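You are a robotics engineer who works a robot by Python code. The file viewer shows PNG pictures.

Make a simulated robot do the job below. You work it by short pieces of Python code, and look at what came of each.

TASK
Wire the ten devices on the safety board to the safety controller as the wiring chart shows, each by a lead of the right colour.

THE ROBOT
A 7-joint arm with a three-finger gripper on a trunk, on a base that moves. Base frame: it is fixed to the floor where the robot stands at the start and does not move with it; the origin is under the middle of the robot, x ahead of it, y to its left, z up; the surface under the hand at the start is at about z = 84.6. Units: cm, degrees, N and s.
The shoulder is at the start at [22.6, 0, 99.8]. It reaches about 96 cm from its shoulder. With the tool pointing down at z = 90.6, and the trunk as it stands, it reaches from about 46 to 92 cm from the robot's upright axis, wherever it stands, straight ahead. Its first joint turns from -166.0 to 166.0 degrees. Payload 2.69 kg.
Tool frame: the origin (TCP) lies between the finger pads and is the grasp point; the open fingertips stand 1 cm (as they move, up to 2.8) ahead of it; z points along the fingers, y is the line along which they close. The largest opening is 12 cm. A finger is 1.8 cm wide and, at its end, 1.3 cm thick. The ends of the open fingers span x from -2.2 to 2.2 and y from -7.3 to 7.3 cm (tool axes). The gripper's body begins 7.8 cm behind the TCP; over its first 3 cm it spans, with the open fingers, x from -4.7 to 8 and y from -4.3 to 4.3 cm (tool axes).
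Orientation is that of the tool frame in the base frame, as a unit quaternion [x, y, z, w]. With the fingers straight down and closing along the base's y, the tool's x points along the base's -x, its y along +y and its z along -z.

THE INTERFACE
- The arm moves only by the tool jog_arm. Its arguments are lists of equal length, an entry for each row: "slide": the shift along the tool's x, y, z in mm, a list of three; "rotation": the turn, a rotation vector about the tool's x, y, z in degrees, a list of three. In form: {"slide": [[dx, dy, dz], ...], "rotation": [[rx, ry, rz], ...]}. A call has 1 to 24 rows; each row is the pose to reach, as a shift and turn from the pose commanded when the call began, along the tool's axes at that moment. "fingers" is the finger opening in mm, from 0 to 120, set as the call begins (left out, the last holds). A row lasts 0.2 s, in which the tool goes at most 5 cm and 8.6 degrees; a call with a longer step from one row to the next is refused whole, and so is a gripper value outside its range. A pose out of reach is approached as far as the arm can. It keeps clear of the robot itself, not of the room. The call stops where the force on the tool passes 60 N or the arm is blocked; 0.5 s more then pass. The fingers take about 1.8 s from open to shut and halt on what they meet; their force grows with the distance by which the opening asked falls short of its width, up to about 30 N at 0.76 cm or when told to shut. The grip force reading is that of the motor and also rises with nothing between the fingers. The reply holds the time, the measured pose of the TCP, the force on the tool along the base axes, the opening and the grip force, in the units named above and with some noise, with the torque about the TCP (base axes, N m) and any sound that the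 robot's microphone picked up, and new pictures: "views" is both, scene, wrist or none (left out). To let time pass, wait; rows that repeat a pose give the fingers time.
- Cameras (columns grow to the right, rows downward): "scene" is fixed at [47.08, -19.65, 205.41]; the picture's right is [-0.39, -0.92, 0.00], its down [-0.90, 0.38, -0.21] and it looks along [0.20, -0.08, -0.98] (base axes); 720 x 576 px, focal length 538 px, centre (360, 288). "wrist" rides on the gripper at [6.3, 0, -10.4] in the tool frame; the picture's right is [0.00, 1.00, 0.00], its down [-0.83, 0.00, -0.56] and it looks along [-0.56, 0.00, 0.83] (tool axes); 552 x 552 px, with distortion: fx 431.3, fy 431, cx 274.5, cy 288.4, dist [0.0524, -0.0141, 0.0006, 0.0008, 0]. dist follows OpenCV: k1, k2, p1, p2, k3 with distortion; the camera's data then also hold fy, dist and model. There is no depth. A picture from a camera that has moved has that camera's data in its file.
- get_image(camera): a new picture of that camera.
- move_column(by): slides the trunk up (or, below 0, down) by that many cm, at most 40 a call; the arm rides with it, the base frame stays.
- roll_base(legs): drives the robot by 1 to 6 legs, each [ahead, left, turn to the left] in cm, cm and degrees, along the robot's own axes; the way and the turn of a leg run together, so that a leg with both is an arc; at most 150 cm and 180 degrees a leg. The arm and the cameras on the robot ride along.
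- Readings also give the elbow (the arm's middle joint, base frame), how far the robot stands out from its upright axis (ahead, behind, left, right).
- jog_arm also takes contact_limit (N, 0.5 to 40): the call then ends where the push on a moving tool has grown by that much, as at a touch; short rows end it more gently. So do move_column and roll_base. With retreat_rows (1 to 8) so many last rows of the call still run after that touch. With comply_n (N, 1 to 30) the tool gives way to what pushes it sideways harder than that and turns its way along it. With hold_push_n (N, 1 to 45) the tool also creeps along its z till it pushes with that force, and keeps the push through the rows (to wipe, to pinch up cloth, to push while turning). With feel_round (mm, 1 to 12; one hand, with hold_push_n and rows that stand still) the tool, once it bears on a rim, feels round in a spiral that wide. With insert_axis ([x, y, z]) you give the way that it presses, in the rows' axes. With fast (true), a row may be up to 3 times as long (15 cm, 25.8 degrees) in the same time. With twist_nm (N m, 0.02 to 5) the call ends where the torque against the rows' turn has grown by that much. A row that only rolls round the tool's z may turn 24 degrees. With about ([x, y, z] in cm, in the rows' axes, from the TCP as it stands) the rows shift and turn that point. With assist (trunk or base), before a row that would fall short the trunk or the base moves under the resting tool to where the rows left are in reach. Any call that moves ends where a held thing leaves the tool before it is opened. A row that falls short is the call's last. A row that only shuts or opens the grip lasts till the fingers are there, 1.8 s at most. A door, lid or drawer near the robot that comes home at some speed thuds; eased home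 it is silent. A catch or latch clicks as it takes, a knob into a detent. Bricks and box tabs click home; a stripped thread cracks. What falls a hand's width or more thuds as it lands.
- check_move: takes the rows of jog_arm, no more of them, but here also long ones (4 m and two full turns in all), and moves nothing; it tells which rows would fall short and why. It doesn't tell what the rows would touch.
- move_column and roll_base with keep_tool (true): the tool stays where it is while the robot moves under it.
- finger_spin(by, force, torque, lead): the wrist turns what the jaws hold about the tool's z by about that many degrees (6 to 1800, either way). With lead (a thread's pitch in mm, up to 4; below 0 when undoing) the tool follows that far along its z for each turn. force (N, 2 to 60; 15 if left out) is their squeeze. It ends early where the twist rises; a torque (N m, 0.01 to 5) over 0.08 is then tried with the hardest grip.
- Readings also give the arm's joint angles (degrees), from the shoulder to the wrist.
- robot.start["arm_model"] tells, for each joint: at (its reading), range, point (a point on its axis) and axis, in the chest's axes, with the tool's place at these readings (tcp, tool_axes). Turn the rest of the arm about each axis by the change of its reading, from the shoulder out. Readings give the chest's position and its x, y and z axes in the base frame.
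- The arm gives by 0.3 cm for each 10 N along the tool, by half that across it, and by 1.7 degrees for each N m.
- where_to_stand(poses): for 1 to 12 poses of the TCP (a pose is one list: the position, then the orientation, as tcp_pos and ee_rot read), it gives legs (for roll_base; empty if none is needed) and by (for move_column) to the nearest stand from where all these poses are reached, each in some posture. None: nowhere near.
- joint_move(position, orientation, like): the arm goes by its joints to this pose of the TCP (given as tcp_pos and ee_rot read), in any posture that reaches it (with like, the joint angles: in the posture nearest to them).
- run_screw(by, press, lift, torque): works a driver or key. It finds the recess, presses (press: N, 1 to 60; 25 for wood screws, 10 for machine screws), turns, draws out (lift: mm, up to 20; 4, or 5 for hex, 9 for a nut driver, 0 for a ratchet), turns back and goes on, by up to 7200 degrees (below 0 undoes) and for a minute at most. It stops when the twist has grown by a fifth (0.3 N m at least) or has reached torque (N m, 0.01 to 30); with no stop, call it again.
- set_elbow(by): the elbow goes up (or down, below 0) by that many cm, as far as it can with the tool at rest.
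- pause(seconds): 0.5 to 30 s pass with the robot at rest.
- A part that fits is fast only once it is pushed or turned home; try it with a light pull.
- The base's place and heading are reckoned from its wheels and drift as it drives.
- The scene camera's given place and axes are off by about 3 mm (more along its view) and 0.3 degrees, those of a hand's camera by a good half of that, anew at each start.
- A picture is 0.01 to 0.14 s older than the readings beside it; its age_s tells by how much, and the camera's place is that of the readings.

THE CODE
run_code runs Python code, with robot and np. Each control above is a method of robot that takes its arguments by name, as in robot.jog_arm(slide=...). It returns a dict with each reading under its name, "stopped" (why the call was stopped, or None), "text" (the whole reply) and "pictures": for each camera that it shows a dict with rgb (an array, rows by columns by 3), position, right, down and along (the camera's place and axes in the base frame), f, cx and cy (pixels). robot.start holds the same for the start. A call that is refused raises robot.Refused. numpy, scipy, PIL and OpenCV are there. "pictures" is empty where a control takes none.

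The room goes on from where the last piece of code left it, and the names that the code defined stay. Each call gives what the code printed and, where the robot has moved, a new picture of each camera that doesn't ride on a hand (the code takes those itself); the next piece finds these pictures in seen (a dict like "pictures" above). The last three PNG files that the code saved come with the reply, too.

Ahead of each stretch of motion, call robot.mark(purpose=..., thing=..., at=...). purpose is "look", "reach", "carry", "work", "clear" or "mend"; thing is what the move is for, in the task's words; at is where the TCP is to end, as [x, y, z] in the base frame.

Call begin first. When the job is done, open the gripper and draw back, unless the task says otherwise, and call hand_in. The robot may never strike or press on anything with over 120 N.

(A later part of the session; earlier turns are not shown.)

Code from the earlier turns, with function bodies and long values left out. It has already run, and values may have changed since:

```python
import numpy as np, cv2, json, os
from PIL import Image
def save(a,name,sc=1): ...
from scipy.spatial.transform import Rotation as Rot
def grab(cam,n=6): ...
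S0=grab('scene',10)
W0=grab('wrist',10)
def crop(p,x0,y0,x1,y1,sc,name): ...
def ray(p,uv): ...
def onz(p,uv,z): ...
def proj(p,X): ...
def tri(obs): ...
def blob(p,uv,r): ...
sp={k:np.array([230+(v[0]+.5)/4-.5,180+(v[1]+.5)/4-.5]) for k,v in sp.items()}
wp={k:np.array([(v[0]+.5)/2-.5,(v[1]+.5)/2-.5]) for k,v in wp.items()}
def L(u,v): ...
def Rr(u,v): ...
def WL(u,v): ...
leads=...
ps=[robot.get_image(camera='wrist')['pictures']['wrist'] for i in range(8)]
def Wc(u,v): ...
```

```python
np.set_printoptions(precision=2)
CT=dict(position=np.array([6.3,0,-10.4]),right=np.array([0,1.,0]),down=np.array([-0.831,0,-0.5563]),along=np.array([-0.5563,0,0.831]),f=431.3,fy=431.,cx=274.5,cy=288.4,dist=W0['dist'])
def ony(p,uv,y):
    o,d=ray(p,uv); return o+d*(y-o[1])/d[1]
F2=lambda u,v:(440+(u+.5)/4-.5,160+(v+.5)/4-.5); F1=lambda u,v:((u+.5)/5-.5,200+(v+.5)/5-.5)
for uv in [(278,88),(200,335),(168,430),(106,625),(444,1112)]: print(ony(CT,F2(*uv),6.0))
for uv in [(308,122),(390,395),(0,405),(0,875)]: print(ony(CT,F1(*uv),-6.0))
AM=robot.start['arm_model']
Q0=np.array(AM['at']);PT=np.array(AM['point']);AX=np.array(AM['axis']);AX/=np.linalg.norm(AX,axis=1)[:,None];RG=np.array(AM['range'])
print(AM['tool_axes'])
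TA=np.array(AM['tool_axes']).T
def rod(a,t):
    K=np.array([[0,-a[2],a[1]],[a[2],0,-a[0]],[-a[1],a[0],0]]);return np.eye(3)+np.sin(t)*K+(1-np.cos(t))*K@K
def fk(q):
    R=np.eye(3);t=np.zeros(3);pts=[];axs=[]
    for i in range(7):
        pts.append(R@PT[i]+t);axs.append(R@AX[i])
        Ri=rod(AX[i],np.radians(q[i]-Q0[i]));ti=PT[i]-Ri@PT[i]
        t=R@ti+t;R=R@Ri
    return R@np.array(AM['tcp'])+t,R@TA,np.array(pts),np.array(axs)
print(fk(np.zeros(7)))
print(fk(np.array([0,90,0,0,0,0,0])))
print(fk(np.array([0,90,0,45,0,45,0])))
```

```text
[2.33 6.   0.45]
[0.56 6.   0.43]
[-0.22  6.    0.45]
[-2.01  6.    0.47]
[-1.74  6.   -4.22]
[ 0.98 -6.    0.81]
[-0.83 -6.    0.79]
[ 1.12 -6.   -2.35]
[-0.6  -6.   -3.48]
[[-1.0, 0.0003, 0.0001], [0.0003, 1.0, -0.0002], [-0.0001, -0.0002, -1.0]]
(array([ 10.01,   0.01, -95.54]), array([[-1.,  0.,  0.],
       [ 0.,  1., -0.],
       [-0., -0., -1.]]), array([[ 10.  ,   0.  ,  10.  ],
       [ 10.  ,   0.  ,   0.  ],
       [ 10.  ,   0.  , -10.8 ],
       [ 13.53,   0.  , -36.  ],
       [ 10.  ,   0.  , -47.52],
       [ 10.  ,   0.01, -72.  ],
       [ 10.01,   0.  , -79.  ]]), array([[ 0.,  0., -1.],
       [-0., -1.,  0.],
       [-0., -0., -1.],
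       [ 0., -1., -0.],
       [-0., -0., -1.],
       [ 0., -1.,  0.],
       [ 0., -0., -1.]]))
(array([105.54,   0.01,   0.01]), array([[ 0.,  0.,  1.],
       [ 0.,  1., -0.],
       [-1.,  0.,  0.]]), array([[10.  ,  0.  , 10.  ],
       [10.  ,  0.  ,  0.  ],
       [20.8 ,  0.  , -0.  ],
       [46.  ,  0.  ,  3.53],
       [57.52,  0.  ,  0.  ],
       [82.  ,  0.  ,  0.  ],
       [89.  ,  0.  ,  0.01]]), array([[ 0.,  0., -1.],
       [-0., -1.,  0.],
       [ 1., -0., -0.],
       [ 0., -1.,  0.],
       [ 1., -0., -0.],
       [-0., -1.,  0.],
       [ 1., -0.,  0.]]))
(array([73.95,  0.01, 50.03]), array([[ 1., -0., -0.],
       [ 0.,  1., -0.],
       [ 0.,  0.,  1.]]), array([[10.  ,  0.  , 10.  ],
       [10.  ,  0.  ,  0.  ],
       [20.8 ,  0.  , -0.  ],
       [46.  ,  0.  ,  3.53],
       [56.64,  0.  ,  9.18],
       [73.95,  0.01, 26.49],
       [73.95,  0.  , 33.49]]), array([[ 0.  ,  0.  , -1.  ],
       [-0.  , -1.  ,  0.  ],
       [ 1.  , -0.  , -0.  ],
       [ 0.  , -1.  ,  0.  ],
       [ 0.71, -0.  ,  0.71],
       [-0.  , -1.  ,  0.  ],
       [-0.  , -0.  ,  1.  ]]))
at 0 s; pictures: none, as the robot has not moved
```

```python
def Rz(t): c,s=np.cos(np.radians(t)),np.sin(np.radians(t)); return np.array([[c,-s,0],[s,c,0],[0,0,1.]])
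def Ry(t): c,s=np.cos(np.radians(t)),np.sin(np.radians(t)); return np.array([[c,0,s],[0,1.,0],[-s,0,c]])
def Rx(t): c,s=np.cos(np.radians(t)),np.sin(np.radians(t)); return np.array([[1.,0,0],[0,c,-s],[0,s,c]])
DT=np.diag([-1.,1,-1]); LU=np.array([3.53,0,-36.]); LF=np.array([-3.53,0,-36.]); LT=23.54
def zyz(M):
    b=np.degrees(np.arccos(np.clip(M[...,2,2],-1,1)));a=np.degrees(np.arctan2(M[...,1,2],M[...,0,2]));c=np.degrees(np.arctan2(M[...,2,1],-M[...,2,0]))
    return a,b,c
wrap=lambda a:(a+180)%360-180
def shoulder(base): return np.array([base[0]+22.55*np.cos(np.radians(base[2])),base[1]+22.55*np.sin(np.radians(base[2])),base[3]])
def ik_all(P,R,base,npsi=72):
    H=Rz(base[2]);Sh=shoulder(base)
    w=H.T@(P-LT*R[:,2]-Sh);Rl=H.T@R@DT;d=np.linalg.norm(w);l=np.linalg.norm(LU)
    if d>2*l-0.05: return np.zeros((0,7)),np.zeros((0,3))
    q4=2*np.degrees(np.arccos(d/2/l))+2*np.degrees(np.arctan2(3.53,36))
    w0=LU+Ry(-q4)@LF
    R0=Rot.align_vectors([w/d],[w0/d])[0].as_matrix()
    ps=np.linspace(0,2*np.pi,npsi,endpoint=False)
    R3=Rot.from_rotvec(ps[:,None]*w/d).as_matrix()@R0
    a,b,c=zyz(R3);Rw=np.swapaxes(R3@Ry(-q4),1,2)@Rl;e,f,g=zyz(Rw)
    E=(R3@LU)@H.T+Sh;out=[];Es=[]
    for s1 in (0,1):
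        for s2 in (0,1):
            q=np.c_[wrap(-a+180*s1),-b*(1-2*s1),wrap(-c+180*s1),np.full(npsi,q4),wrap(-e+180*s2),-f*(1-2*s2),wrap(-g+180*s2)]
            out.append(q);Es.append(E)
    q=np.vstack(out);E=np.vstack(Es);ok=((q>=RG[:,0])&(q<=RG[:,1])).all(1)
    return q[ok],E[ok]
def margin(q): return np.minimum(q-RG[:,0],RG[:,1]-q).min(-1)
q,E=ik_all(np.array([51.38,-22.86,113.42]),DT,(0,0,0,99.8),360); i=np.argmin(np.abs(q-Q0).sum(1));print(q[i],E[i])
BC=np.array([67.9,-33.1,0]);BAZ=-13.7;HB=Rz(BAZ)
def B2W(u,v,z=0): return BC+HB@np.array([u,v,z])
def W2B(X): return (np.asarray(X)-BC)@HB
def pickR(az,th=45,ph=0):
    a=np.array([np.cos(np.radians(az)),np.sin(np.radians(az)),0]);dn=np.array([0,0,-1.]);t=np.radians(th)
    z=np.cos(t)*dn+np.sin(t)*a;x=np.sin(t)*dn-np.cos(t)*a;R=np.c_[x,np.cross(z,x),z]
    return Rot.from_rotvec(a*np.radians(ph)).as_matrix()@R
def insR(az,th=45):
    h=np.array([np.cos(np.radians(az)),np.sin(np.radians(az)),0]);dn=np.array([0,0,-1.]);t=np.radians(th)
    z=np.cos(t)*h+np.sin(t)*dn;x=np.sin(t)*h-np.cos(t)*dn;return np.c_[x,np.cross(z,x),z]
print(pickR(0,45,10),insR(0))
PL={}
for k,v in leads.items():
    for j,(t,r) in enumerate(v):
        T=onz(S0,t,85.4);R_=onz(S0,r,85.4);d=T-R_;PL[k+'ab'[j]]=((T+R_)/2,np.degrees(np.arctan2(d[1],d[0])))
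        print(k+'ab'[j],W2B((T+R_)/2),round(wrap(PL[k+'ab'[j]][1]-BAZ)))
for k in sp: print(k,W2B(onz(S0,sp[k],88.8)),end='; ')
o,d1=ray(S0,(226,74));o,d2=ray(S0,(454,42));
bl=onz(S0,(210+207/4,30+693/4),92.6);br=onz(S0,(210+948/4,30+582/4),92.6);print('chart bottom',W2B(bl),W2B(br))
for z in (105,110,115): print(z,W2B(onz(S0,(226,74),z)),W2B(onz(S0,(454,42),z)))
def best(P,R,base,zmin=101):
    q,E=ik_all(P,R,base);ok=E[:,2]>zmin
    return margin(q[ok]).max() if ok.any() else -1
for bu,bv,hd in [(None,None,None),(-66,16,0),(-62,10,0),(-60,0,0),(-58,-20,0),(-56,-30,0)]:
    base=(0,0,0,103.5) if bu is None else (*B2W(bu,bv)[:2],BAZ+hd,103.5)
    print(bu,bv,np.round(base,1)); print('  ',{k:int(best(P+[0,0,2],pickR(az),base)) for k,(P,az) in PL.items()})
    for n,(u,v) in dict(A=(12,20),C=(12,0),E=(12,-20),p3=(2,0),F=(-12,20),H=(-12,0),K=(-12,-20)).items():
        print('   ',n,[int(best(B2W(u,v,93),insR(BAZ+a),base)) for a in range(-180,180,30)])
```

```text
[-23.09 120.76  54.63  98.62  50.37 114.52  85.49] [ 51.17   9.07 119.97]
[[-0.71  0.    0.71]
 [ 0.12  0.98  0.12]
 [-0.7   0.17 -0.7 ]] [[ 0.71  0.    0.71]
 [ 0.   -1.    0.  ]
 [ 0.71  0.   -0.71]]
g1a [33.58 34.1  85.4 ] 0
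g1b [33.65 30.09 85.4 ] 0
g2a [13.21 41.61 85.4 ] 13
g2b [13.2  37.59 85.4 ] -13
y1a [-11.35  37.46  85.4 ] -158
y1b [-9.93 34.9  85.4 ] -150
o1a [-10.86  50.29  85.4 ] -148
o1b [-8.64 46.98 85.4 ] -148
y2a [ 37.83 -29.48  85.4 ] 69
y2b [ 34.07 -28.1   85.4 ] 69
y3a [ 27.69 -28.47  85.4 ] 148
y3b [ 25.98 -31.6   85.4 ] 145
o2a [ 18.59 -30.99  85.4 ] 115
o2b [ 14.96 -32.77  85.4 ] 115
o3a [ -0.06 -41.89  85.4 ] 164
o3b [ -1.2  -45.89  85.4 ] 163
y4a [  8.25 -35.3   85.4 ] 83
y4b [  4.33 -34.84  85.4 ] 85
g3a [ -8.06 -40.39  85.4 ] 72
g3b [-11.95 -39.13  85.4 ] 72
1 [ 2.4  10.08 88.8 ]; 2 [ 2.39  4.91 88.8 ]; 3 [ 2.38 -0.31 88.8 ]; 4 [ 2.42 -5.52 88.8 ]; 5 [  2.42 -10.72  88.8 ]; 6 [-2.21 10.11 88.8 ]; 7 [-2.24  4.89 88.8 ]; 8 [-2.22 -0.34 88.8 ]; 9 [-2.2  -5.53 88.8 ]; 10 [ -2.19 -10.72  88.8 ]; A [12.1  20.01 88.8 ]; B [12.13 10.07 88.8 ]; C [12.14  0.03 88.8 ]; D [12.13 -9.84 88.8 ]; E [ 12.14 -19.82  88.8 ]; F [-12.16  20.03  88.8 ]; J [-12.2   -9.84  88.8 ]; K [-12.18 -19.84  88.8 ]; chart bottom [23.31 22.58 92.6 ] [ 23.11 -19.32  92.6 ]
105 [ 47.8   24.82 105.  ] [ 47.52 -23.71 105.  ]
110 [ 44.25  23.99 110.  ] [ 43.99 -22.12 110.  ]
115 [ 40.71  23.15 115.  ] [ 40.46 -20.54 115.  ]
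None None [  0.    0.    0.  103.5]
   {'g1a': 38, 'g1b': 39, 'g2a': 36, 'g2b': 35, 'y1a': 9, 'y1b': 10, 'o1a': 4, 'o1b': 4, 'y2a': -1, 'y2b': -1, 'y3a': -1, 'y3b': -1, 'o2a': -1, 'o2b': -1, 'o3a': -1, 'o3b': -1, 'y4a': -1, 'y4b': -1, 'g3a': -1, 'g3b': -1}
    A [-1, -1, -1, 31, 36, 38, 38, 39, 38, 29, -1, -1]
    C [-1, -1, -1, 37, 38, 36, 38, 37, 34, -1, -1, -1]
    E [-1, -1, -1, 39, 37, 38, 38, 35, -1, -1, -1, -1]
    p3 [-1, 9, 29, 37, 35, 26, 29, 37, 37, 21, -1, -1]
    F [6, 14, 26, 29, 13, -1, -1, 1, 15, 31, 25, 12]
    H [11, 22, 36, 24, 9, 3, 8, 22, 38, 24, 11, 3]
    K [4, 25, 37, 35, 26, 27, 35, 38, 25, 2, -1, -1]
-66 16 [  7.6  -1.9 -13.7 103.5]
   {'g1a': 38, 'g1b': 38, 'g2a': 34, 'g2b': 37, 'y1a': 13, 'y1b': 11, 'o1a': 9, 'o1b': 9, 'y2a': -1, 'y2b': -1, 'y3a': -1, 'y3b': -1, 'o2a': -1, 'o2b': -1, 'o3a': -1, 'o3b': -1, 'y4a': -1, 'y4b': -1, 'g3a': -1, 'g3b': -1}
    A [-1, -1, 15, 32, 36, 29, 21, 26, 38, 36, 21, 0]
    C [-1, 4, 26, 36, 37, 27, 27, 38, 38, 25, 2, -1]
    E [-1, -1, 30, 37, 39, 37, 37, 37, 26, -1, -1, -1]
    p3 [5, 18, 32, 34, 18, 9, 11, 22, 36, 27, 13, 4]
    F [10, 14, 25, 19, 5, -1, -1, -1, -1, 12, 25, 20]
    H [14, 26, 23, 8, -1, -1, -1, 5, 20, 28, 16, 7]
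    K [17, 31, 34, 18, 8, 10, 21, 37, 28, 14, 4, 6]
-62 10 [ 10.   -8.7 -13.7 103.5]
   {'g1a': 37, 'g1b': 37, 'g2a': 34, 'g2b': 34, 'y1a': 16, 'y1b': 12, 'o1a': 11, 'o1b': 10, 'y2a': -1, 'y2b': -1, 'y3a': -1, 'y3b': -1, 'o2a': -1, 'o2b': -1, 'o3a': -1, 'o3b': -1, 'y4a': -1, 'y4b': -1, 'g3a': 6, 'g3b': 13}
    A [-1, 0, 15, 30, 38, 26, 16, 18, 30, 39, 26, 11]
    C [-1, 11, 26, 39, 30, 18, 16, 26, 38, 30, 15, 0]
    E [-1, 14, 33, 36, 35, 29, 35, 35, 32, 13, -1, -1]
    p3 [7, 18, 31, 27, 11, 0, 0, 10, 26, 32, 19, 8]
    F [15, 12, 21, 20, 7, -1, -1, -1, -1, 2, 16, 25]
    H [15, 25, 16, 2, -1, -1, -1, -1, 7, 20, 21, 12]
    K [19, 33, 21, 6, -1, -1, 9, 24, 31, 18, 8, 10]
-60 0 [  9.6 -18.9 -13.7 103.5]
   {'g1a': 37, 'g1b': 36, 'g2a': 35, 'g2b': 37, 'y1a': 16, 'y1b': 13, 'o1a': -1, 'o1b': 1, 'y2a': -1, 'y2b': -1, 'y3a': -1, 'y3b': -1, 'o2a': -1, 'o2b': -1, 'o3a': 2, 'o3b': -1, 'y4a': 20, 'y4b': 20, 'g3a': 22, 'g3b': 23}
    A [-1, -1, 8, 24, 37, 33, 20, 18, 26, 38, 30, 15]
    C [1, 8, 22, 36, 30, 16, 10, 16, 30, 36, 22, 8]
    E [-1, 15, 30, 38, 26, 18, 20, 33, 37, 24, 8, -1]
    p3 [5, 14, 25, 29, 13, -1, -1, -1, 13, 29, 25, 14]
    F [19, 10, 15, 25, 20, 6, -1, -1, -1, -1, 13, 26]
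    H [11, 19, 17, 6, -1, -1, -1, -1, -1, 6, 17, 19]
    K [19, 26, 13, -1, -1, -1, -1, 6, 20, 25, 15, 10]
-58 -20 [  6.8 -38.8 -13.7 103.5]
   {'g1a': -1, 'g1b': -1, 'g2a': 37, 'g2b': 37, 'y1a': -1, 'y1b': -1, 'o1a': -1, 'o1b': -1, 'y2a': 22, 'y2b': 38, 'y3a': -1, 'y3b': -1, 'o2a': 18, 'o2b': 20, 'o3a': 12, 'o3b': 13, 'y4a': 34, 'y4b': 34, 'g3a': 27, 'g3b': 22}
    A [-1, -1, -1, -1, 25, 36, 35, 35, 36, 36, 36, 18]
    C [3, -1, 9, 25, 37, 30, 17, 14, 22, 38, 32, 17]
    E [2, 10, 22, 36, 27, 12, 7, 12, 27, 36, 22, 10]
    p3 [11, 5, 13, 25, 33, 17, 3, -1, 5, 19, 35, 25]
    F [23, 10, 3, 10, 24, 32, 23, 10, 5, 11, 25, 36]
    H [21, 12, 15, 24, 19, 5, -1, -1, -1, -1, 9, 23]
    K [12, 19, 14, 3, -1, -1, -1, -1, -1, 3, 14, 19]
-56 -30 [  6.4 -49.  -13.7 103.5]
   {'g1a': -1, 'g1b': -1, 'g2a': -1, 'g2b': -1, 'y1a': -1, 'y1b': -1, 'o1a': -1, 'o1b': -1, 'y2a': 36, 'y2b': 38, 'y3a': -1, 'y3b': -1, 'o2a': 26, 'o2b': 27, 'o3a': 12, 'o3b': 13, 'y4a': 33, 'y4b': 27, 'g3a': 10, 'g3b': 4}
    A [-1, -1, -1, -1, -1, 35, 38, 38, 36, 39, 37, -1]
    C [2, -1, -1, 17, 32, 37, 26, 19, 24, 37, 36, 21]
    E [5, 6, 17, 32, 32, 16, 6, 7, 18, 35, 28, 15]
    p3 [14, 4, 7, 18, 33, 31, 15, 6, 8, 19, 36, 28]
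    F [22, 5, -1, -1, 15, 32, 29, 25, 19, 23, 36, 37]
    H [25, 13, 7, 16, 28, 21, 6, -1, -1, -1, 12, 27]
    K [18, 12, 21, 13, 2, -1, -1, -1, -1, -1, 6, 16]
at 0 s; pictures: none, as the robot has not moved
```

```python
from scipy.interpolate import PchipInterpolator
from scipy.ndimage import gaussian_filter1d
TH=45.
def ori(az,be,ph=0,th=None):
    return Rz(az)@Ry(be)@Rx(ph)@pickR(0,TH if th is None else th)
GT=np.array([0.9,0,2.7])   # grip point in the tool frame
st=dict(P=np.array(robot.start['tcp_pos']),R=Rot.from_quat(robot.start['ee_rot']).as_matrix(),last=robot.start,o=np.array([0,45.,0]))
LOG=[]
def meas(r): return np.array(r['tcp_pos']),Rot.from_quat(r['ee_rot']).as_matrix()
def rows_for(poses,P0=None,R0=None):
    P0=st['P'] if P0 is None else P0; R0=st['R'] if R0 is None else R0
    return [list(np.round(10*R0.T@(P-P0),3)) for P,R in poses],[list(np.round(np.degrees(Rot.from_matrix(R0.T@R).as_rotvec()),4)) for P,R in poses]
def show(r):
    print('t',r['time'],'stop',r['stopped'],'tcp',r['tcp_pos'],'F',r['wrist_force'],'T',r['ft_torque'],'grip',r['grip_width'],r['finger_force'],'q',r['joint angles'],'elb',r['elbow'])
    ex={k:v for k,v in r.items() if k not in robot.start}
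    if ex: print('   extra',ex)
def jog(poses,quiet=False,**kw):
    n=int(np.ceil(len(poses)/24));r=None
    for ch in np.array_split(np.arange(len(poses)),n):
        pp=[poses[i] for i in ch];sl,ro=rows_for(pp)
        r=robot.jog_arm(slide=sl,rotation=ro,**kw);st['last']=r;Pm,Rm=meas(r)
        LOG.append((pp[-1],r['text']))
        eP=Pm-pp[-1][0];eR=np.degrees(Rot.from_matrix(Rm@pp[-1][1].T).as_rotvec())
        if not quiet: show(r);print('   err',eP,eR)
        if r['stopped'] or np.linalg.norm(eP)>1.0 or 'hold_push_n' in kw:
            st['P'],st['R']=Pm,Rm
            if r['stopped'] or np.linalg.norm(eP)>1.0: print(r['text']);break
        else: st['P'],st['R']=pp[-1]
    return r
def gpos(): return st['P']+st['R']@GT
def path(wps,vl=4.0,va=8.0,smooth=2.0,ease=True,start=None):
    # wps: list of (grip point, (az,be,ph)); rounded corners, eased ends
    W=np.array([np.r_[gpos(),st['o']] if start is None else np.r_[start[0],start[1]]]+[np.r_[g,o] for g,o in wps],float)
    def pose(x): R=ori(*x[3:]);return x[:3]-R@GT,R
    def cost(a,b):
        (Pa,Ra),(Pb,Rb)=pose(a),pose(b)
        return max(np.linalg.norm(Pa-Pb)/vl,np.degrees(Rot.from_matrix(Ra.T@Rb).magnitude())/va)
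    X=[W[0]]
    for a,b in zip(W[:-1],W[1:]):
        c=sum(cost(a+(b-a)*i/8,a+(b-a)*(i+1)/8) for i in range(8));n=max(2,int(np.ceil(c*8)))
        X+= [a+(b-a)*i/n for i in range(1,n+1)]
    X=np.array(X)
    if smooth>0 and len(W)>2:
        k=min(len(X)-1,int(smooth*4*4));Y=np.vstack([2*X[0]-X[k:0:-1],X,2*X[-1]-X[-2:-k-2:-1]])
        Y=gaussian_filter1d(Y,min(smooth*4,k/4),axis=0)[k:k+len(X)];Y[0]=X[0];Y[-1]=X[-1];X=Y
    s=np.r_[0,np.cumsum([cost(a,b) for a,b in zip(X[:-1],X[1:])])];T=s[-1]
    n=1
    while True:
        v=np.ones(n)
        if ease:
            v=np.minimum(1,np.minimum((np.arange(n)+1)/2.5,(n-np.arange(n))/3.0))
        if v.sum()>=T: break
        n+=1
    ss=np.cumsum(v)/v.sum()*T
    XX=np.array([np.interp(ss,s,X[:,j]) for j in range(6)]).T
    return [pose(x) for x in XX],XX
def check(poses):
    idx=np.unique(np.round(np.linspace(0,len(poses)-1,min(24,len(poses)))).astype(int))
    sl,ro=rows_for([poses[i] for i in idx]);r=robot.check_move(slide=sl,rotation=ro);print(r['text']);return r
def go(wps,vl=4.0,va=8.0,smooth=2.0,**kw):
    poses,XX=path(wps,vl,va,smooth);r=jog(poses,**kw);st['o']=XX[-1,3:].copy();return r
def best2(P,R,base,side=1,s6=1,zmin=99):
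    q,E=ik_all(P,R,base);ok=(E[:,2]>zmin)&(q[:,2]*side>0)&(q[:,5]*s6>0)&(q[:,1]>0)
    if not ok.any(): return -1,None,None
    m=margin(q[ok]);i=m.argmax();return m[i],q[ok][i],E[ok][i]
base=(0,0,0,103.5)
for side in (1,-1):
    print('side',side,{k:int(best2(P+[0,0,2],pickR(az),base,side)[0]) for k,(P,az) in PL.items()})
    for n,(u,v) in dict(A=(12,20),C=(12,0),E=(12,-20),p3=(2,0),F=(-12,20),H=(-12,0),K=(-12,-20)).items():
        print('   ',n,[int(best2(B2W(u,v,93),insR(BAZ+a),base,side)[0]) for a in range(-180,180,30)])
print(best2(PL['g2b'][0]+[0,0,2],pickR(-26),base),best2(PL['g2a'][0]+[0,0,2],pickR(0),base))
print(best2(B2W(12,0,93),insR(BAZ+45),base))
P,az=PL['g2b']
poses,XX=path([(P+[-3,1.5,7],(az,0,0))]);print(len(poses));r=check(poses);print(r.keys())
```

```text
side 1 {'g1a': 6, 'g1b': 13, 'g2a': 36, 'g2b': 14, 'y1a': 9, 'y1b': 10, 'o1a': 3, 'o1b': 4, 'y2a': -1, 'y2b': -1, 'y3a': -1, 'y3b': -1, 'o2a': -1, 'o2b': -1, 'o3a': -1, 'o3b': -1, 'y4a': -1, 'y4b': -1, 'g3a': -1, 'g3b': -1}
    A [-1, -1, -1, 31, 43, 42, 36, 23, 14, 10, -1, -1]
    C [-1, -1, -1, 37, 41, 40, 31, 18, 13, -1, -1, -1]
    E [-1, -1, -1, 39, 43, 36, 29, 23, -1, -1, -1, -1]
    p3 [-1, 9, 29, 41, 35, 26, 25, 14, 7, 5, -1, -1]
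    F [6, 14, 26, 29, 13, -1, -1, 1, 4, 2, -1, 1]
    H [11, 22, 36, 24, 9, 3, 8, 6, 3, 1, -1, 3]
    K [4, 25, 40, 37, 26, 27, 15, 7, 5, -1, -1, -1]
side -1 {'g1a': 31, 'g1b': 30, 'g2a': 34, 'g2b': 30, 'y1a': 8, 'y1b': 7, 'o1a': 4, 'o1b': 3, 'y2a': -1, 'y2b': -1, 'y3a': -1, 'y3b': -1, 'o2a': -1, 'o2b': -1, 'o3a': -1, 'o3b': -1, 'y4a': -1, 'y4b': -1, 'g3a': -1, 'g3b': -1}
    A [-1, -1, -1, 10, 15, 24, 37, 39, 41, 29, -1, -1]
    C [-1, -1, -1, 13, 20, 34, 42, 40, 34, -1, -1, -1]
    E [-1, -1, -1, 23, 30, 38, 41, 35, -1, -1, -1, -1]
    p3 [-1, -1, 6, 10, 17, 26, 29, 40, 37, 21, -1, -1]
    F [5, 2, -1, 1, 5, -1, -1, 1, 15, 31, 25, 12]
    H [-1, 0, 2, 6, 9, 3, 8, 22, 38, 24, 11, 3]
    K [-1, 5, 8, 15, 26, 27, 36, 39, 25, 2, -1, -1]
(np.float64(15.619383825577984), array([-54.92, 107.58, 105.2 ,  97.75,  91.11,  30.  , 156.38]), array([ 45.22,  26.36, 113.49])) (np.float64(36.163364751106315), array([-54.74,  87.84,  87.4 , 100.27, 126.22,  62.66, 126.77]), array([ 46.2 ,  27.34, 102.3 ]))
(np.float64(16.187838953913584), array([  10.96,  107.81,  105.07,   72.92,  110.16,   98.58, -111.14]), array([ 55.83,  -9.92, 113.64]))
14
every row is in reach
dict_keys(['stopped', 'text', 'every row is in reach', 'pictures'])
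at 0 s; pictures: scene
```

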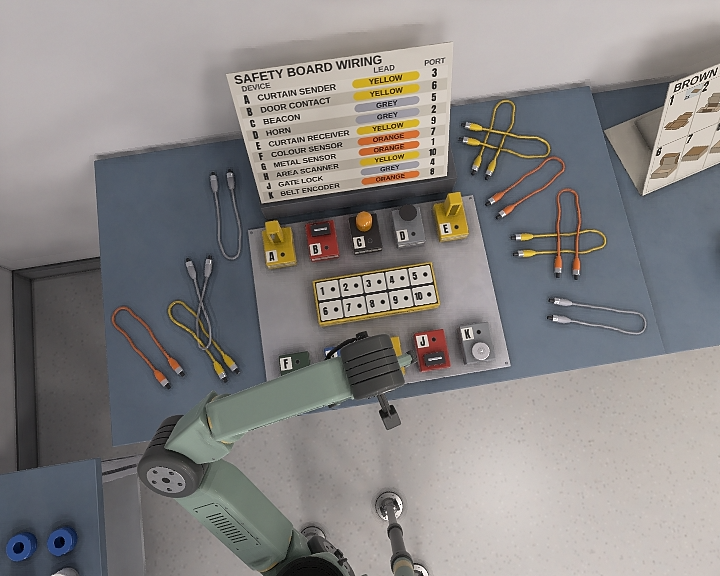

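```python
P,az=PL['g2a']
g=P+[-3.0,0,6.5]
robot.mark(purpose='reach',thing='grey lead, first plug (for beacon C)',at=list(np.round(P+[-1,0,2.5],1)))
r=robot.move_column(by=3.6);show(r);print(r['text'])
dz=r['tcp_pos'][2]-robot.start['tcp_pos'][2];st['P']=st['P']+[0,0,dz]
r=go([(g,(az,0,0))],fingers=28)
print(r['text'])
W1=grab('wrist',5);print({k:v for k,v in W1.items() if k!='rgb'})
crop(W1,0,0,552,552,2,'w.png')
```

```text
t 1.0 stop None tcp [51.3, -22.68, 116.94] F [0.4, 0.8, -0.2] T [0.04, 0.02, 0.02] grip 11.99 0.0 q [-22.6, 120.1, 54.0, 98.6, 50.7, 115.3, 84.8] elb [51.58, 8.81, 123.05]
time: 1.0
tcp_pos: [51.3, -22.68, 116.94]
ee_rot: [0.0, 1.0, 0.0, 0.0]
wrist_force: [0.4, 0.8, -0.2]
ft_torque: [0.04, 0.02, 0.02]
grip_width: 11.99
finger_force: 0.0
joint angles: [-22.6, 120.1, 54.0, 98.6, 50.7, 115.3, 84.8]
elbow: [51.58, 8.81, 123.05]
trunk travel left (down, up): [-61.1, 0.2]
robot x, y, heading: [0.01, -0.41, -0.2]
stands out: [59.4, 30.6, 30.6, 30.9]
chest position: [12.71, -0.04, 103.25]
chest axes: [[1.0, 0.0, -0.0002], [0.0, 1.0, 0.0], [0.0002, 0.0, 1.0]]
t 4.5 stop None tcp [86.2, 4.27, 94.48] F [0.9, -0.3, 0.6] T [0.03, 0.04, -0.01] grip 2.76 0.1 q [-58.8, 87.9, 77.6, 108.4, 121.9, 72.3, 129.4] elb [44.26, 28.86, 103.39]
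   extra {"joints allow a turn about the tool's z of": [60.0, -340.0]}
   err [-0.12  0.05  0.03] [-0.2  -0.03 -0.02]
time: 4.5
tcp_pos: [86.2, 4.27, 94.48]
ee_rot: [0.005, 0.924, -0.004, 0.383]
wrist_force: [0.9, -0.3, 0.6]
ft_torque: [0.03, 0.04, -0.01]
grip_width: 2.76
finger_force: 0.1
joint angles: [-58.8, 87.9, 77.6, 108.4, 121.9, 72.3, 129.4]
elbow: [44.26, 28.86, 103.39]
joints allow a turn about the tool's z of: [60.0, -340.0]
trunk travel left (down, up): [-61.1, 0.2]
robot x, y, heading: [0.01, -0.41, -0.2]
stands out: [89.9, 30.6, 36.2, 30.6]
chest position: [12.55, -0.11, 103.89]
chest axes: [[1.0, 0.0, 0.0], [0.0, 1.0, 0.0], [0.0, 0.0, 1.0]]
{'position': array([74.6 ,  4.58, 97.39]), 'right': array([ 0.01,  1.  , -0.01]), 'down': array([0.19, 0.01, 0.98]), 'along': array([ 0.98, -0.01, -0.19]), 'f': 431.3, 'cx': 274.5, 'cy': 288.4, 'fy': 431.0, 'dist': array([ 0.05, -0.01,  0.  ,  0.  ,  0.  ]), 'model': 'radial', 'age_s': 0.044}
at 4 s; pictures: scene, w.png
```

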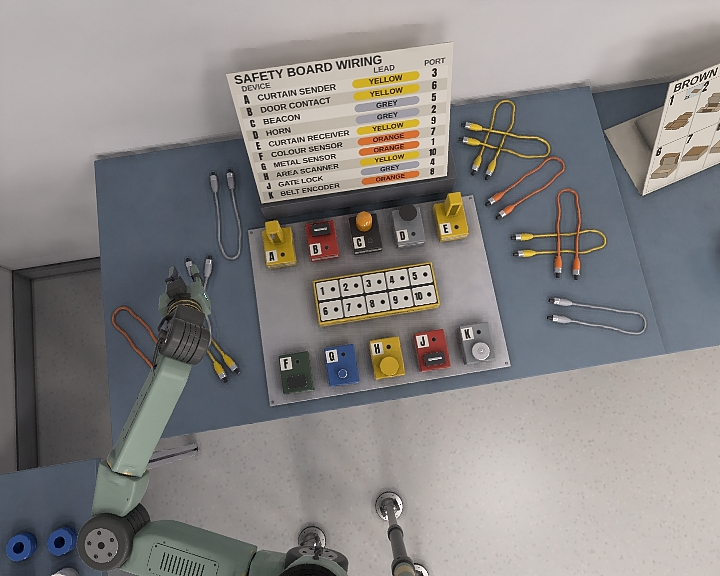

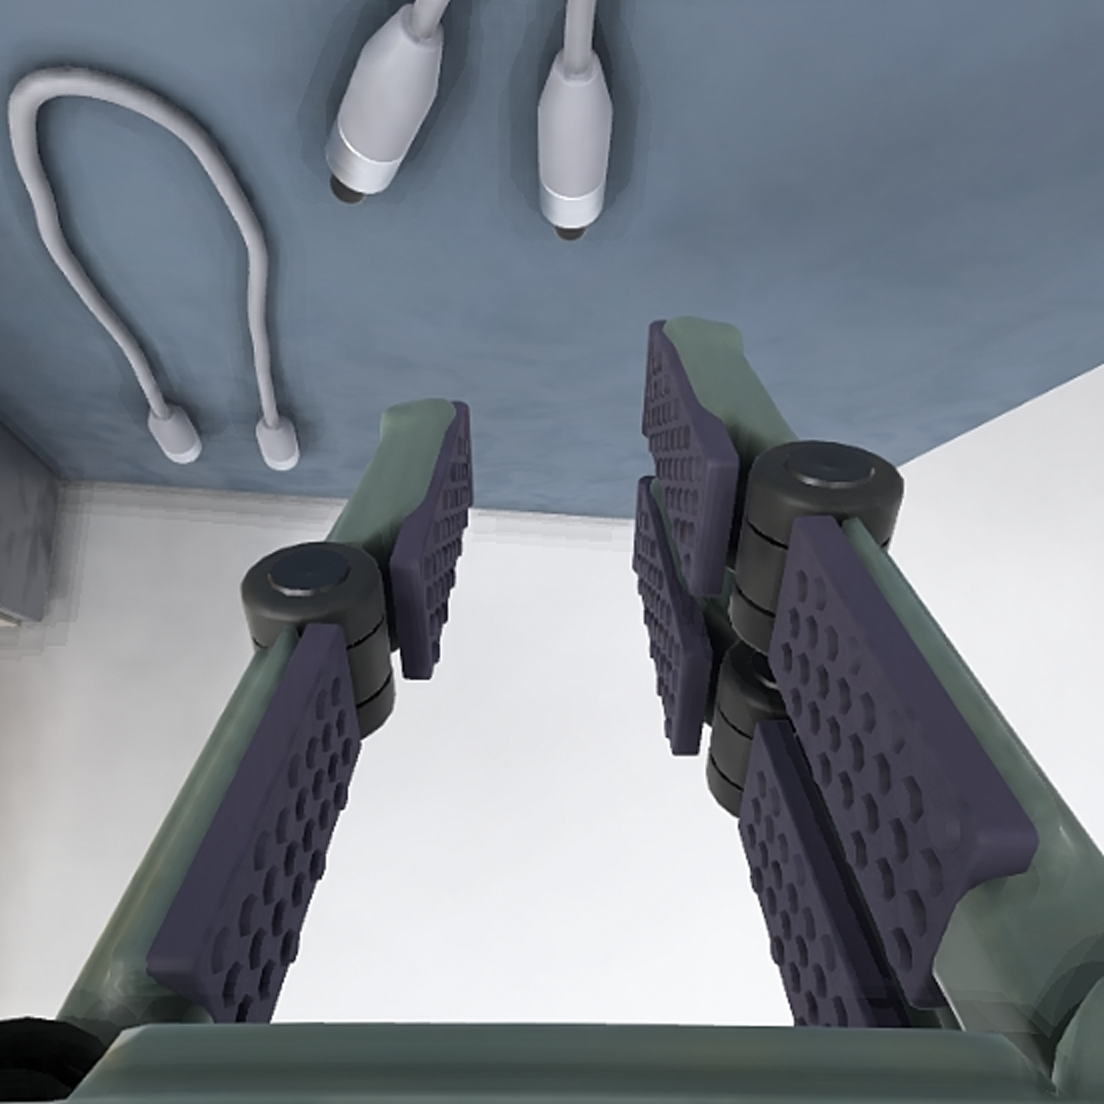

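```python
print(ony(CT,Wc(470,403),-1.38),ony(CT,Wc(648,322),1.38),ony(CT,Wc(642,432),1.38),ony(CT,Wc(638,478),1.38))
print(ony(CT,Wc(470,403),-1.45),ony(CT,Wc(648,322),1.45))
for uv,y in [((430,680),-1.4),((419,565),-1.4),((706,460),1.4),((692,592),1.4),((672,755),1.4)]: print('pad rear',ony(CT,Wc(*uv),y))
S1=grab('scene',10)
Pm,Rm=meas(st['last'])
print('cam in tool',Rm.T@(W1['position']-Pm)); 
np.set_printoptions(precision=4);print(Rm.T@W1['right'],Rm.T@W1['down'],Rm.T@W1['along']);np.set_printoptions(precision=2)
crop(W1,140,0,330,140,6,'w.png')
crop(S1,540,285,600,335,16,'p.png')
crop(S1,140,240,240,380,8,'h.png')
```

```text
[ 0.47 -1.38  3.75] [2.52 1.38 1.69] [0.93 1.38 1.53] [0.09 1.38 1.66]
[ 0.18 -1.45  4.47] [2.32 1.45 2.31]
pad rear [-0.33 -1.4  -2.66]
pad rear [ 1.26 -1.4  -2.63]
pad rear [ 2.87  1.4  -3.38]
pad rear [ 1.46  1.4  -3.42]
pad rear [-0.9   1.4  -3.31]
cam in tool [  6.14   0.16 -10.27]
[0.0044 1.     0.0016] [-0.8314  0.0045 -0.5555] [-0.5556  0.0011  0.8315]
at 4 s; pictures: w.png, p.png, h.png
```

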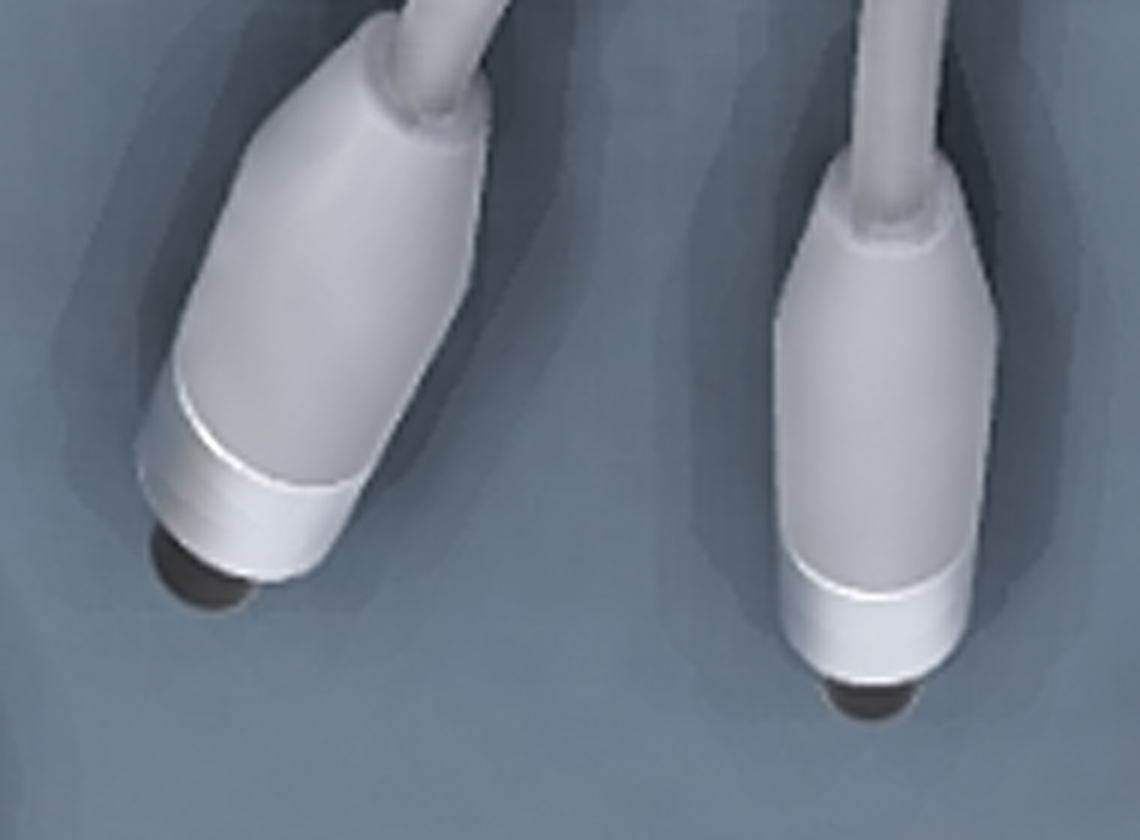

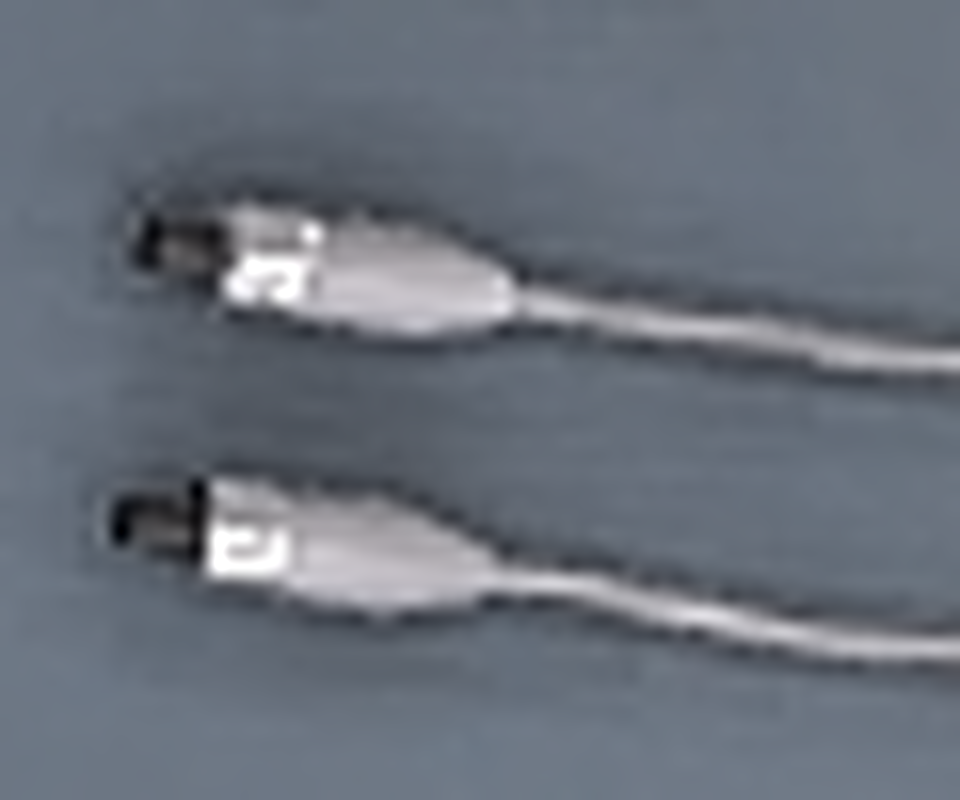

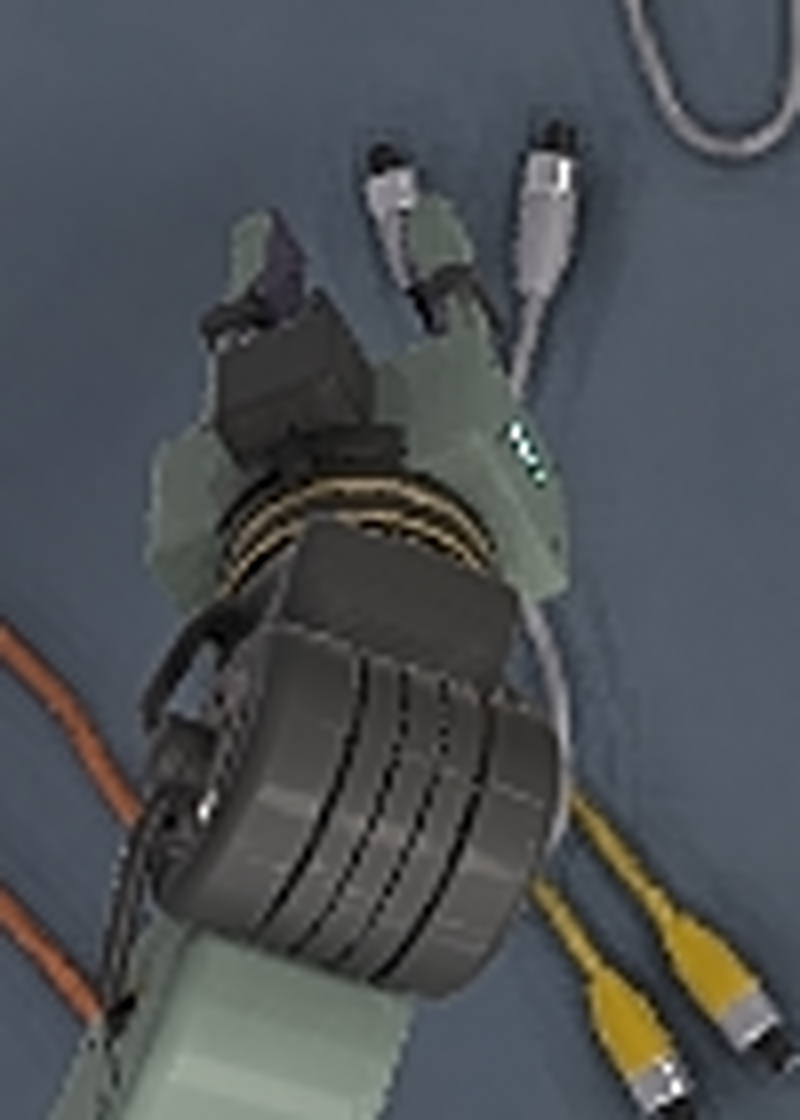

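```python
from scipy.optimize import least_squares
def camR(p): return np.c_[p['right'],p['down'],p['along']]
def orth(M): U,_,V=np.linalg.svd(M);return U@V
# given camera in tool frame (mean of readings)
CGp=np.array([6.26,0.12,-10.36]);CGR=orth(np.c_[[0.0044,1,0.0005],[-0.8312,0.004,-0.5559],[-0.5559,0.002,0.8312]])
def toolpose(p):
    R=orth(camR(p))@CGR.T;return p['position']-R@CGp,R
def mkcam(p,pos,R):
    q=dict(p);q.update(position=pos,right=R[:,0],down=R[:,1],along=R[:,2]);return q
CN=orth(camR(CT))
def ct(x): return mkcam(CT,CT['position']+x[:3],Rot.from_rotvec(np.radians(x[3:6])).as_matrix()@CN)
def wcam(p,x):
    P,R=toolpose(p);c=ct(x);return mkcam(p,P+R@c['position'],R@camR(c))
def scam(p,x): return mkcam(p,S0['position']+x[:3],Rot.from_rotvec(np.radians(x[3:6])).as_matrix()@orth(camR(S0)))
sp['G']=blob(S1,(343,354),4);sp['H']=blob(S1,(388,347),4);print(sp['G'],sp['H'])
NAMES=list('ABCDEFGHJK')+[str(i) for i in range(1,11)]
def sockets(b):
    # b: cx,cy,az,zdev,zctl,udev,vdev,uport,vport,u0,v0
    out={}
    for i,k in enumerate('ABCDE'): out[k]=(b[5],(2-i)*b[6],b[3])
    for i,k in enumerate('FGHJK'): out[k]=(-b[5],(2-i)*b[6],b[3])
    for i in range(10): out[str(i+1)]=(b[9]+b[7]*(1 if i<5 else -1),b[10]+(2-i%5)*b[8],b[4])
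    H=Rz(b[2]);return {k:H@np.array(v)+[b[0],b[1],0] for k,v in out.items()}
WOBS=[(W0,wp)]
FOBS=[((2.2,6,None),F2(278,88),0),((0.4,6,None),F2(200,335),0),((-0.4,6,None),F2(168,430),0),((-2.2,6,None),F2(106,625),0),((0.9,-6,None),F1(308,122),0),((-0.9,-6,None),F1(390,395),0),
      ((0.9,-1.38,None),Wc(470,403),1),((2.2,1.38,None),Wc(648,322),1),((0.4,1.38,None),Wc(642,432),1),((-0.4,1.38,None),Wc(638,478),1)]
def C1(u,v): return (140+(u+.5)/6-.5,(v+.5)/6-.5)
POBS=[[('w',W0,WL(822,232)),('w',W1,C1(425,70)),('s',S0,L(560,612))],[('w',W0,WL(948,262)),('w',W1,C1(893,197)),('s',S0,L(499,622))],
      [('w',W0,WL(140,722)),('w',W1,Wc(165,413)),('s',S0,L(686,172))],[('w',W0,WL(286,745)),('w',W1,Wc(272,424)),('s',S0,L(602,185))]]
def resid(x):
    xw,xs,b,zt,zp=x[:6],x[6:12],x[12:23],x[23:25],x[25];pts=x[26:].reshape(-1,2)
    so=sockets(b);r=[xw[:3]/0.12,xw[3:]/0.25,xs[:3]/[.3,.3,.6],xs[3:]/0.3,[(zp-85.35)/0.3]]
    sc=scam(S0,xs)
    for k in sp: r.append((proj(sc,so[k])[0]-sp[k])/0.25)
    for p,d in WOBS:
        c=wcam(p,xw)
        for k in d: r.append((proj(c,so[k])[0]-d[k])/0.6)
    c=ct(xw)
    for X,uv,j in FOBS: r.append((proj(c,[X[0],X[1],zt[j]])[0]-uv)/2.0)
    for X,ob in zip(pts,POBS):
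        for t,p,uv in ob: r.append((proj(wcam(p,xw) if t=='w' else sc,[*X,zp])[0]-uv)/1.0)
    return np.concatenate(r)
x0=np.r_[np.zeros(12),67.9,-33.1,-13.7,88.6,88.6,12.15,10,2.3,5.2,0.1,-0.3,0.7,2.65,85.4,87,1.5,88,4.3,105.3,-11.2,106.3,-7.3]
def calib():
    global XW,XS,BB,SO,x0
    f=least_squares(resid,x0);x=f.x;x0=x;XW,XS,BB=x[:6],x[6:12],x[12:23];SO=sockets(BB)
    sd=np.sqrt(np.diag(np.linalg.inv(f.jac.T@f.jac)))
    print('rms',np.sqrt(np.mean(f.fun**2)));print('wrist',XW,sd[:6]);print('scene',XS,sd[6:12]);print('board',BB,sd[12:23]);print(x[23:],sd[23:26]);return f
f=calib();print(f.fun)
```

```text
[342.73 353.9 ] [388.16 346.48]
rms 0.33727686938752754
wrist [-0.12 -0.06  0.03  0.27  0.05 -0.32] [0.03 0.03 0.1  0.11 0.11 0.12]
scene [ 0.09 -0.06  0.14  0.08 -0.19  0.05] [0.26 0.25 0.31 0.12 0.13 0.13]
board [ 68.54 -32.95 -13.68  88.15  88.79  12.25  10.03   2.31   5.21  -0.01  -0.39] [0.1  0.08 0.13 0.2  0.2  0.05 0.04 0.02 0.02 0.04 0.02]
[  0.67   2.47  84.96  87.81   1.83  88.72   4.59 105.97 -10.88 106.9   -7.1 ] [0.11 0.14 0.14]
[-1.   -0.53  0.27  1.09  0.19 -1.28  0.29 -0.18  0.23  0.28 -0.63  0.16 -1.29 -0.11  0.09  0.41 -0.25  0.25 -0.4   0.14  0.26  0.26  0.32  0.41
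 -0.02  0.02 -0.58 -0.27 -0.08 -0.06  0.19  0.31  0.34 -0.19 -0.27  0.05  0.05 -1.21  0.49  0.28 -0.07 -0.02  0.15 -0.04  0.39  0.17 -0.24 -0.21
  0.17 -0.01 -0.23 -0.01 -0.44  0.16  0.07  0.11  0.11  0.2   0.13  0.25  0.06  0.07 -0.04  0.17  0.02  0.17  0.01  0.24 -0.01  0.   -0.06 -0.04
 -0.02 -0.    0.46 -0.44 -0.12 -0.35 -0.15 -0.05 -0.13 -0.15 -0.05 -0.04 -0.2   0.16 -0.07 -0.2  -0.06 -0.11  0.18 -0.13  0.14  0.19  0.1   0.16
  0.14 -0.53 -0.12  0.31 -0.28 -0.22  0.28 -0.01 -0.07  0.57 -0.6  -0.19  0.29 -0.04  0.46 -0.39 -0.31  0.08 -0.09 -0.46 -0.54 -0.05 -0.08 -0.14
  0.32 -0.43  0.31 -0.09  0.15  0.07 -0.05  0.15  0.14]
at 4 s; pictures: none, as the robot has not moved
```

```python
c=wcam(W1,XW);zp=84.98
print('tool from cam',toolpose(W1)[0],'cmd',st['P'],np.degrees(Rot.from_matrix(toolpose(W1)[1]@st['R'].T).as_rotvec()))
print('rear',onz(c,C1(893,197),zp));a,b=onz(c,C1(777,318),zp),onz(c,C1(997,335),zp);print('taper start',a,b,np.linalg.norm(a-b))
a,b=onz(c,C1(780,540),zp),onz(c,C1(977,545),zp);print('ring rear',a,b,np.linalg.norm(a-b))
a,b=onz(c,C1(781,605),zp),onz(c,C1(970,610),zp);print('ring front',a,b,np.linalg.norm(a-b))
print('ring rear top',onz(c,C1(880,596),zp+.73),'ring front top',onz(c,C1(875,683),zp+.73),'nose top',onz(c,C1(870,720),zp+.42))
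a,b=onz(c,C1(822,680),zp),onz(c,C1(920,680),zp);print('nose',a,b,np.linalg.norm(a-b))
a,b=onz(c,C1(858,60),zp),onz(c,C1(944,60),zp);print('cable',a,b,np.linalg.norm(a-b))
sc=scam(S1,XS);Pq=lambda u,v:(540+(u+.5)/16-.5,285+(v+.5)/16-.5)
pp=[onz(sc,Pq(*uv),zp) for uv in [(112,522),(205,530),(295,543),(385,557),(495,574)]];print([round(np.linalg.norm(p-pp[0]),2) for p in pp])
for k in ['g2']:
    for t,r_ in leads[k]: print(onz(sc,t,zp),onz(sc,r_,zp))
c0=wcam(W0,XW);a,b=onz(c0,Wc(114,264),88.15),onz(c0,Wc(139,264),88.15);print('hole',np.linalg.norm(a-b))
crop(W0,30,100,230,290,5,'w.png')
```

```text
tool from cam [86.35  4.29 94.49] cmd [86.32  4.22 94.45] [-0.25 -0.   -0.07]
rear [88.71  4.59 84.98]
taper start [89.72  3.85 84.98] [89.87  5.3  84.98] 1.459832750106028
ring rear [91.94  3.81 84.98] [92.    5.28 84.98] 1.4648172036441376
ring front [92.71  3.8  84.98] [92.77  5.26 84.98] 1.4615133321110851
ring rear top [91.55  4.56 85.71] ring front top [92.6   4.53 85.71] nose top [93.56  4.5  85.4 ]
nose [93.67  4.11 84.98] [93.67  4.9  84.98] 0.7920275946325415
cable [87.71  4.36 84.98] [87.71  4.86 84.98] 0.49700585992618185
[np.float64(0.0), np.float64(1.31), np.float64(2.58), np.float64(3.85), np.float64(5.4)]
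[94.09  4.47 84.98] [88.56  4.53 84.98]
[92.8  -0.64 84.98] [87.9   1.78 84.98]
hole 0.9772512275245637
at 4 s; pictures: w.png
```

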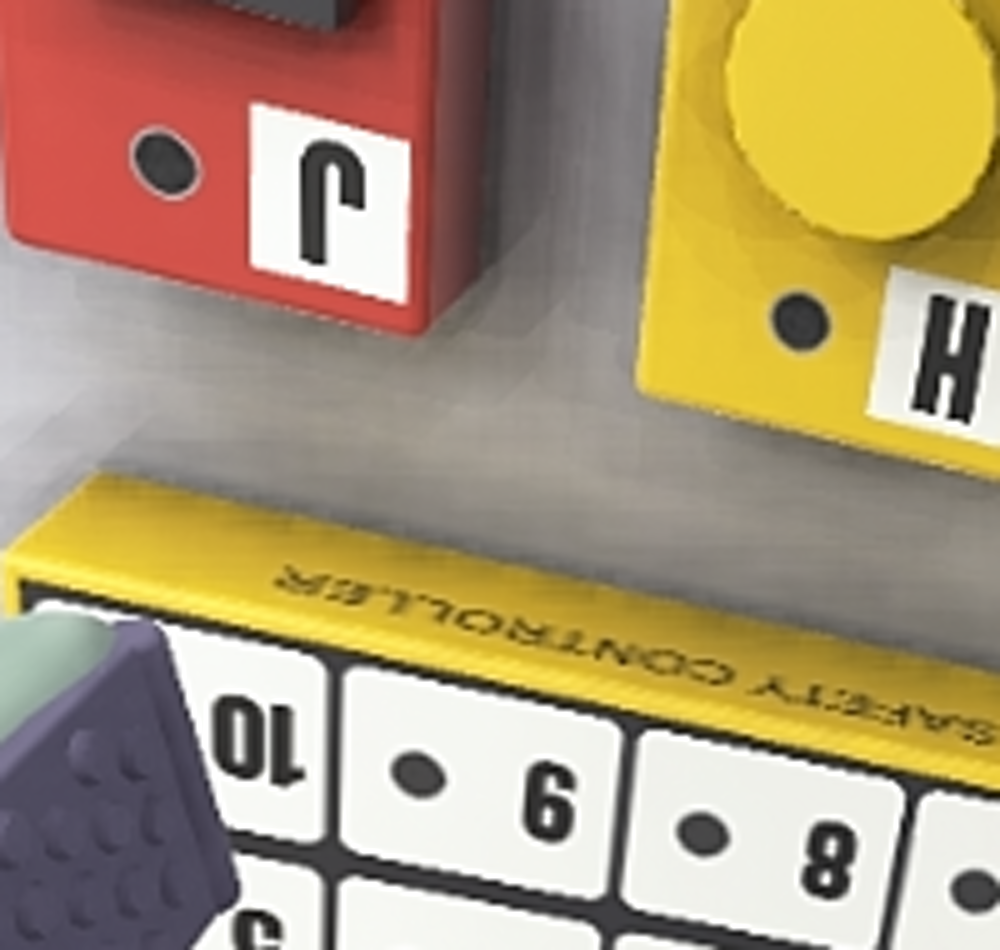

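```python
TH=50.;st['o']=np.array([st['o'][0],5.,0]);PH=18.
G=np.array([90.3,4.56,85.02]);az=-1.
robot.mark(purpose='reach',thing='grey lead, first plug (for beacon C)',at=list(np.round(G-ori(az,0,PH)@GT,1)))
r=go([(G+[-0.3,0,2.5],(az,0,PH)),(G+[0,0,0.55],(az,0,PH))],vl=2.5,fingers=24)
W2=grab('wrist',3)
def creep(d,step=0.1,**kw):
    d=np.array(d,float);n=int(np.ceil(np.linalg.norm(d)/step))
    return jog([(st['P']+d*(i+1)/n,st['R']) for i in range(n)],**kw)
crop(W2,140,80,420,330,4,'w.png')
print(toolpose(W2)[0],st['P'])
```

```text
t 6.5 stop None tcp [88.79, 3.97, 87.91] F [-1.2, 0.2, -0.1] T [-0.02, 0.0, 0.02] grip 2.35 0.0 q [-53.5, 88.7, 91.2, 107.8, 141.6, 72.1, 126.5] elb [46.84, 26.73, 103.0]
   extra {"joints allow a turn about the tool's z of": [70.0, -330.0]}
   err [-0.01  0.13  0.03] [-0.12  0.39 -0.26]
[88.81  3.81 87.93] [88.8   3.84 87.88]
at 7 s; pictures: scene, w.png
```

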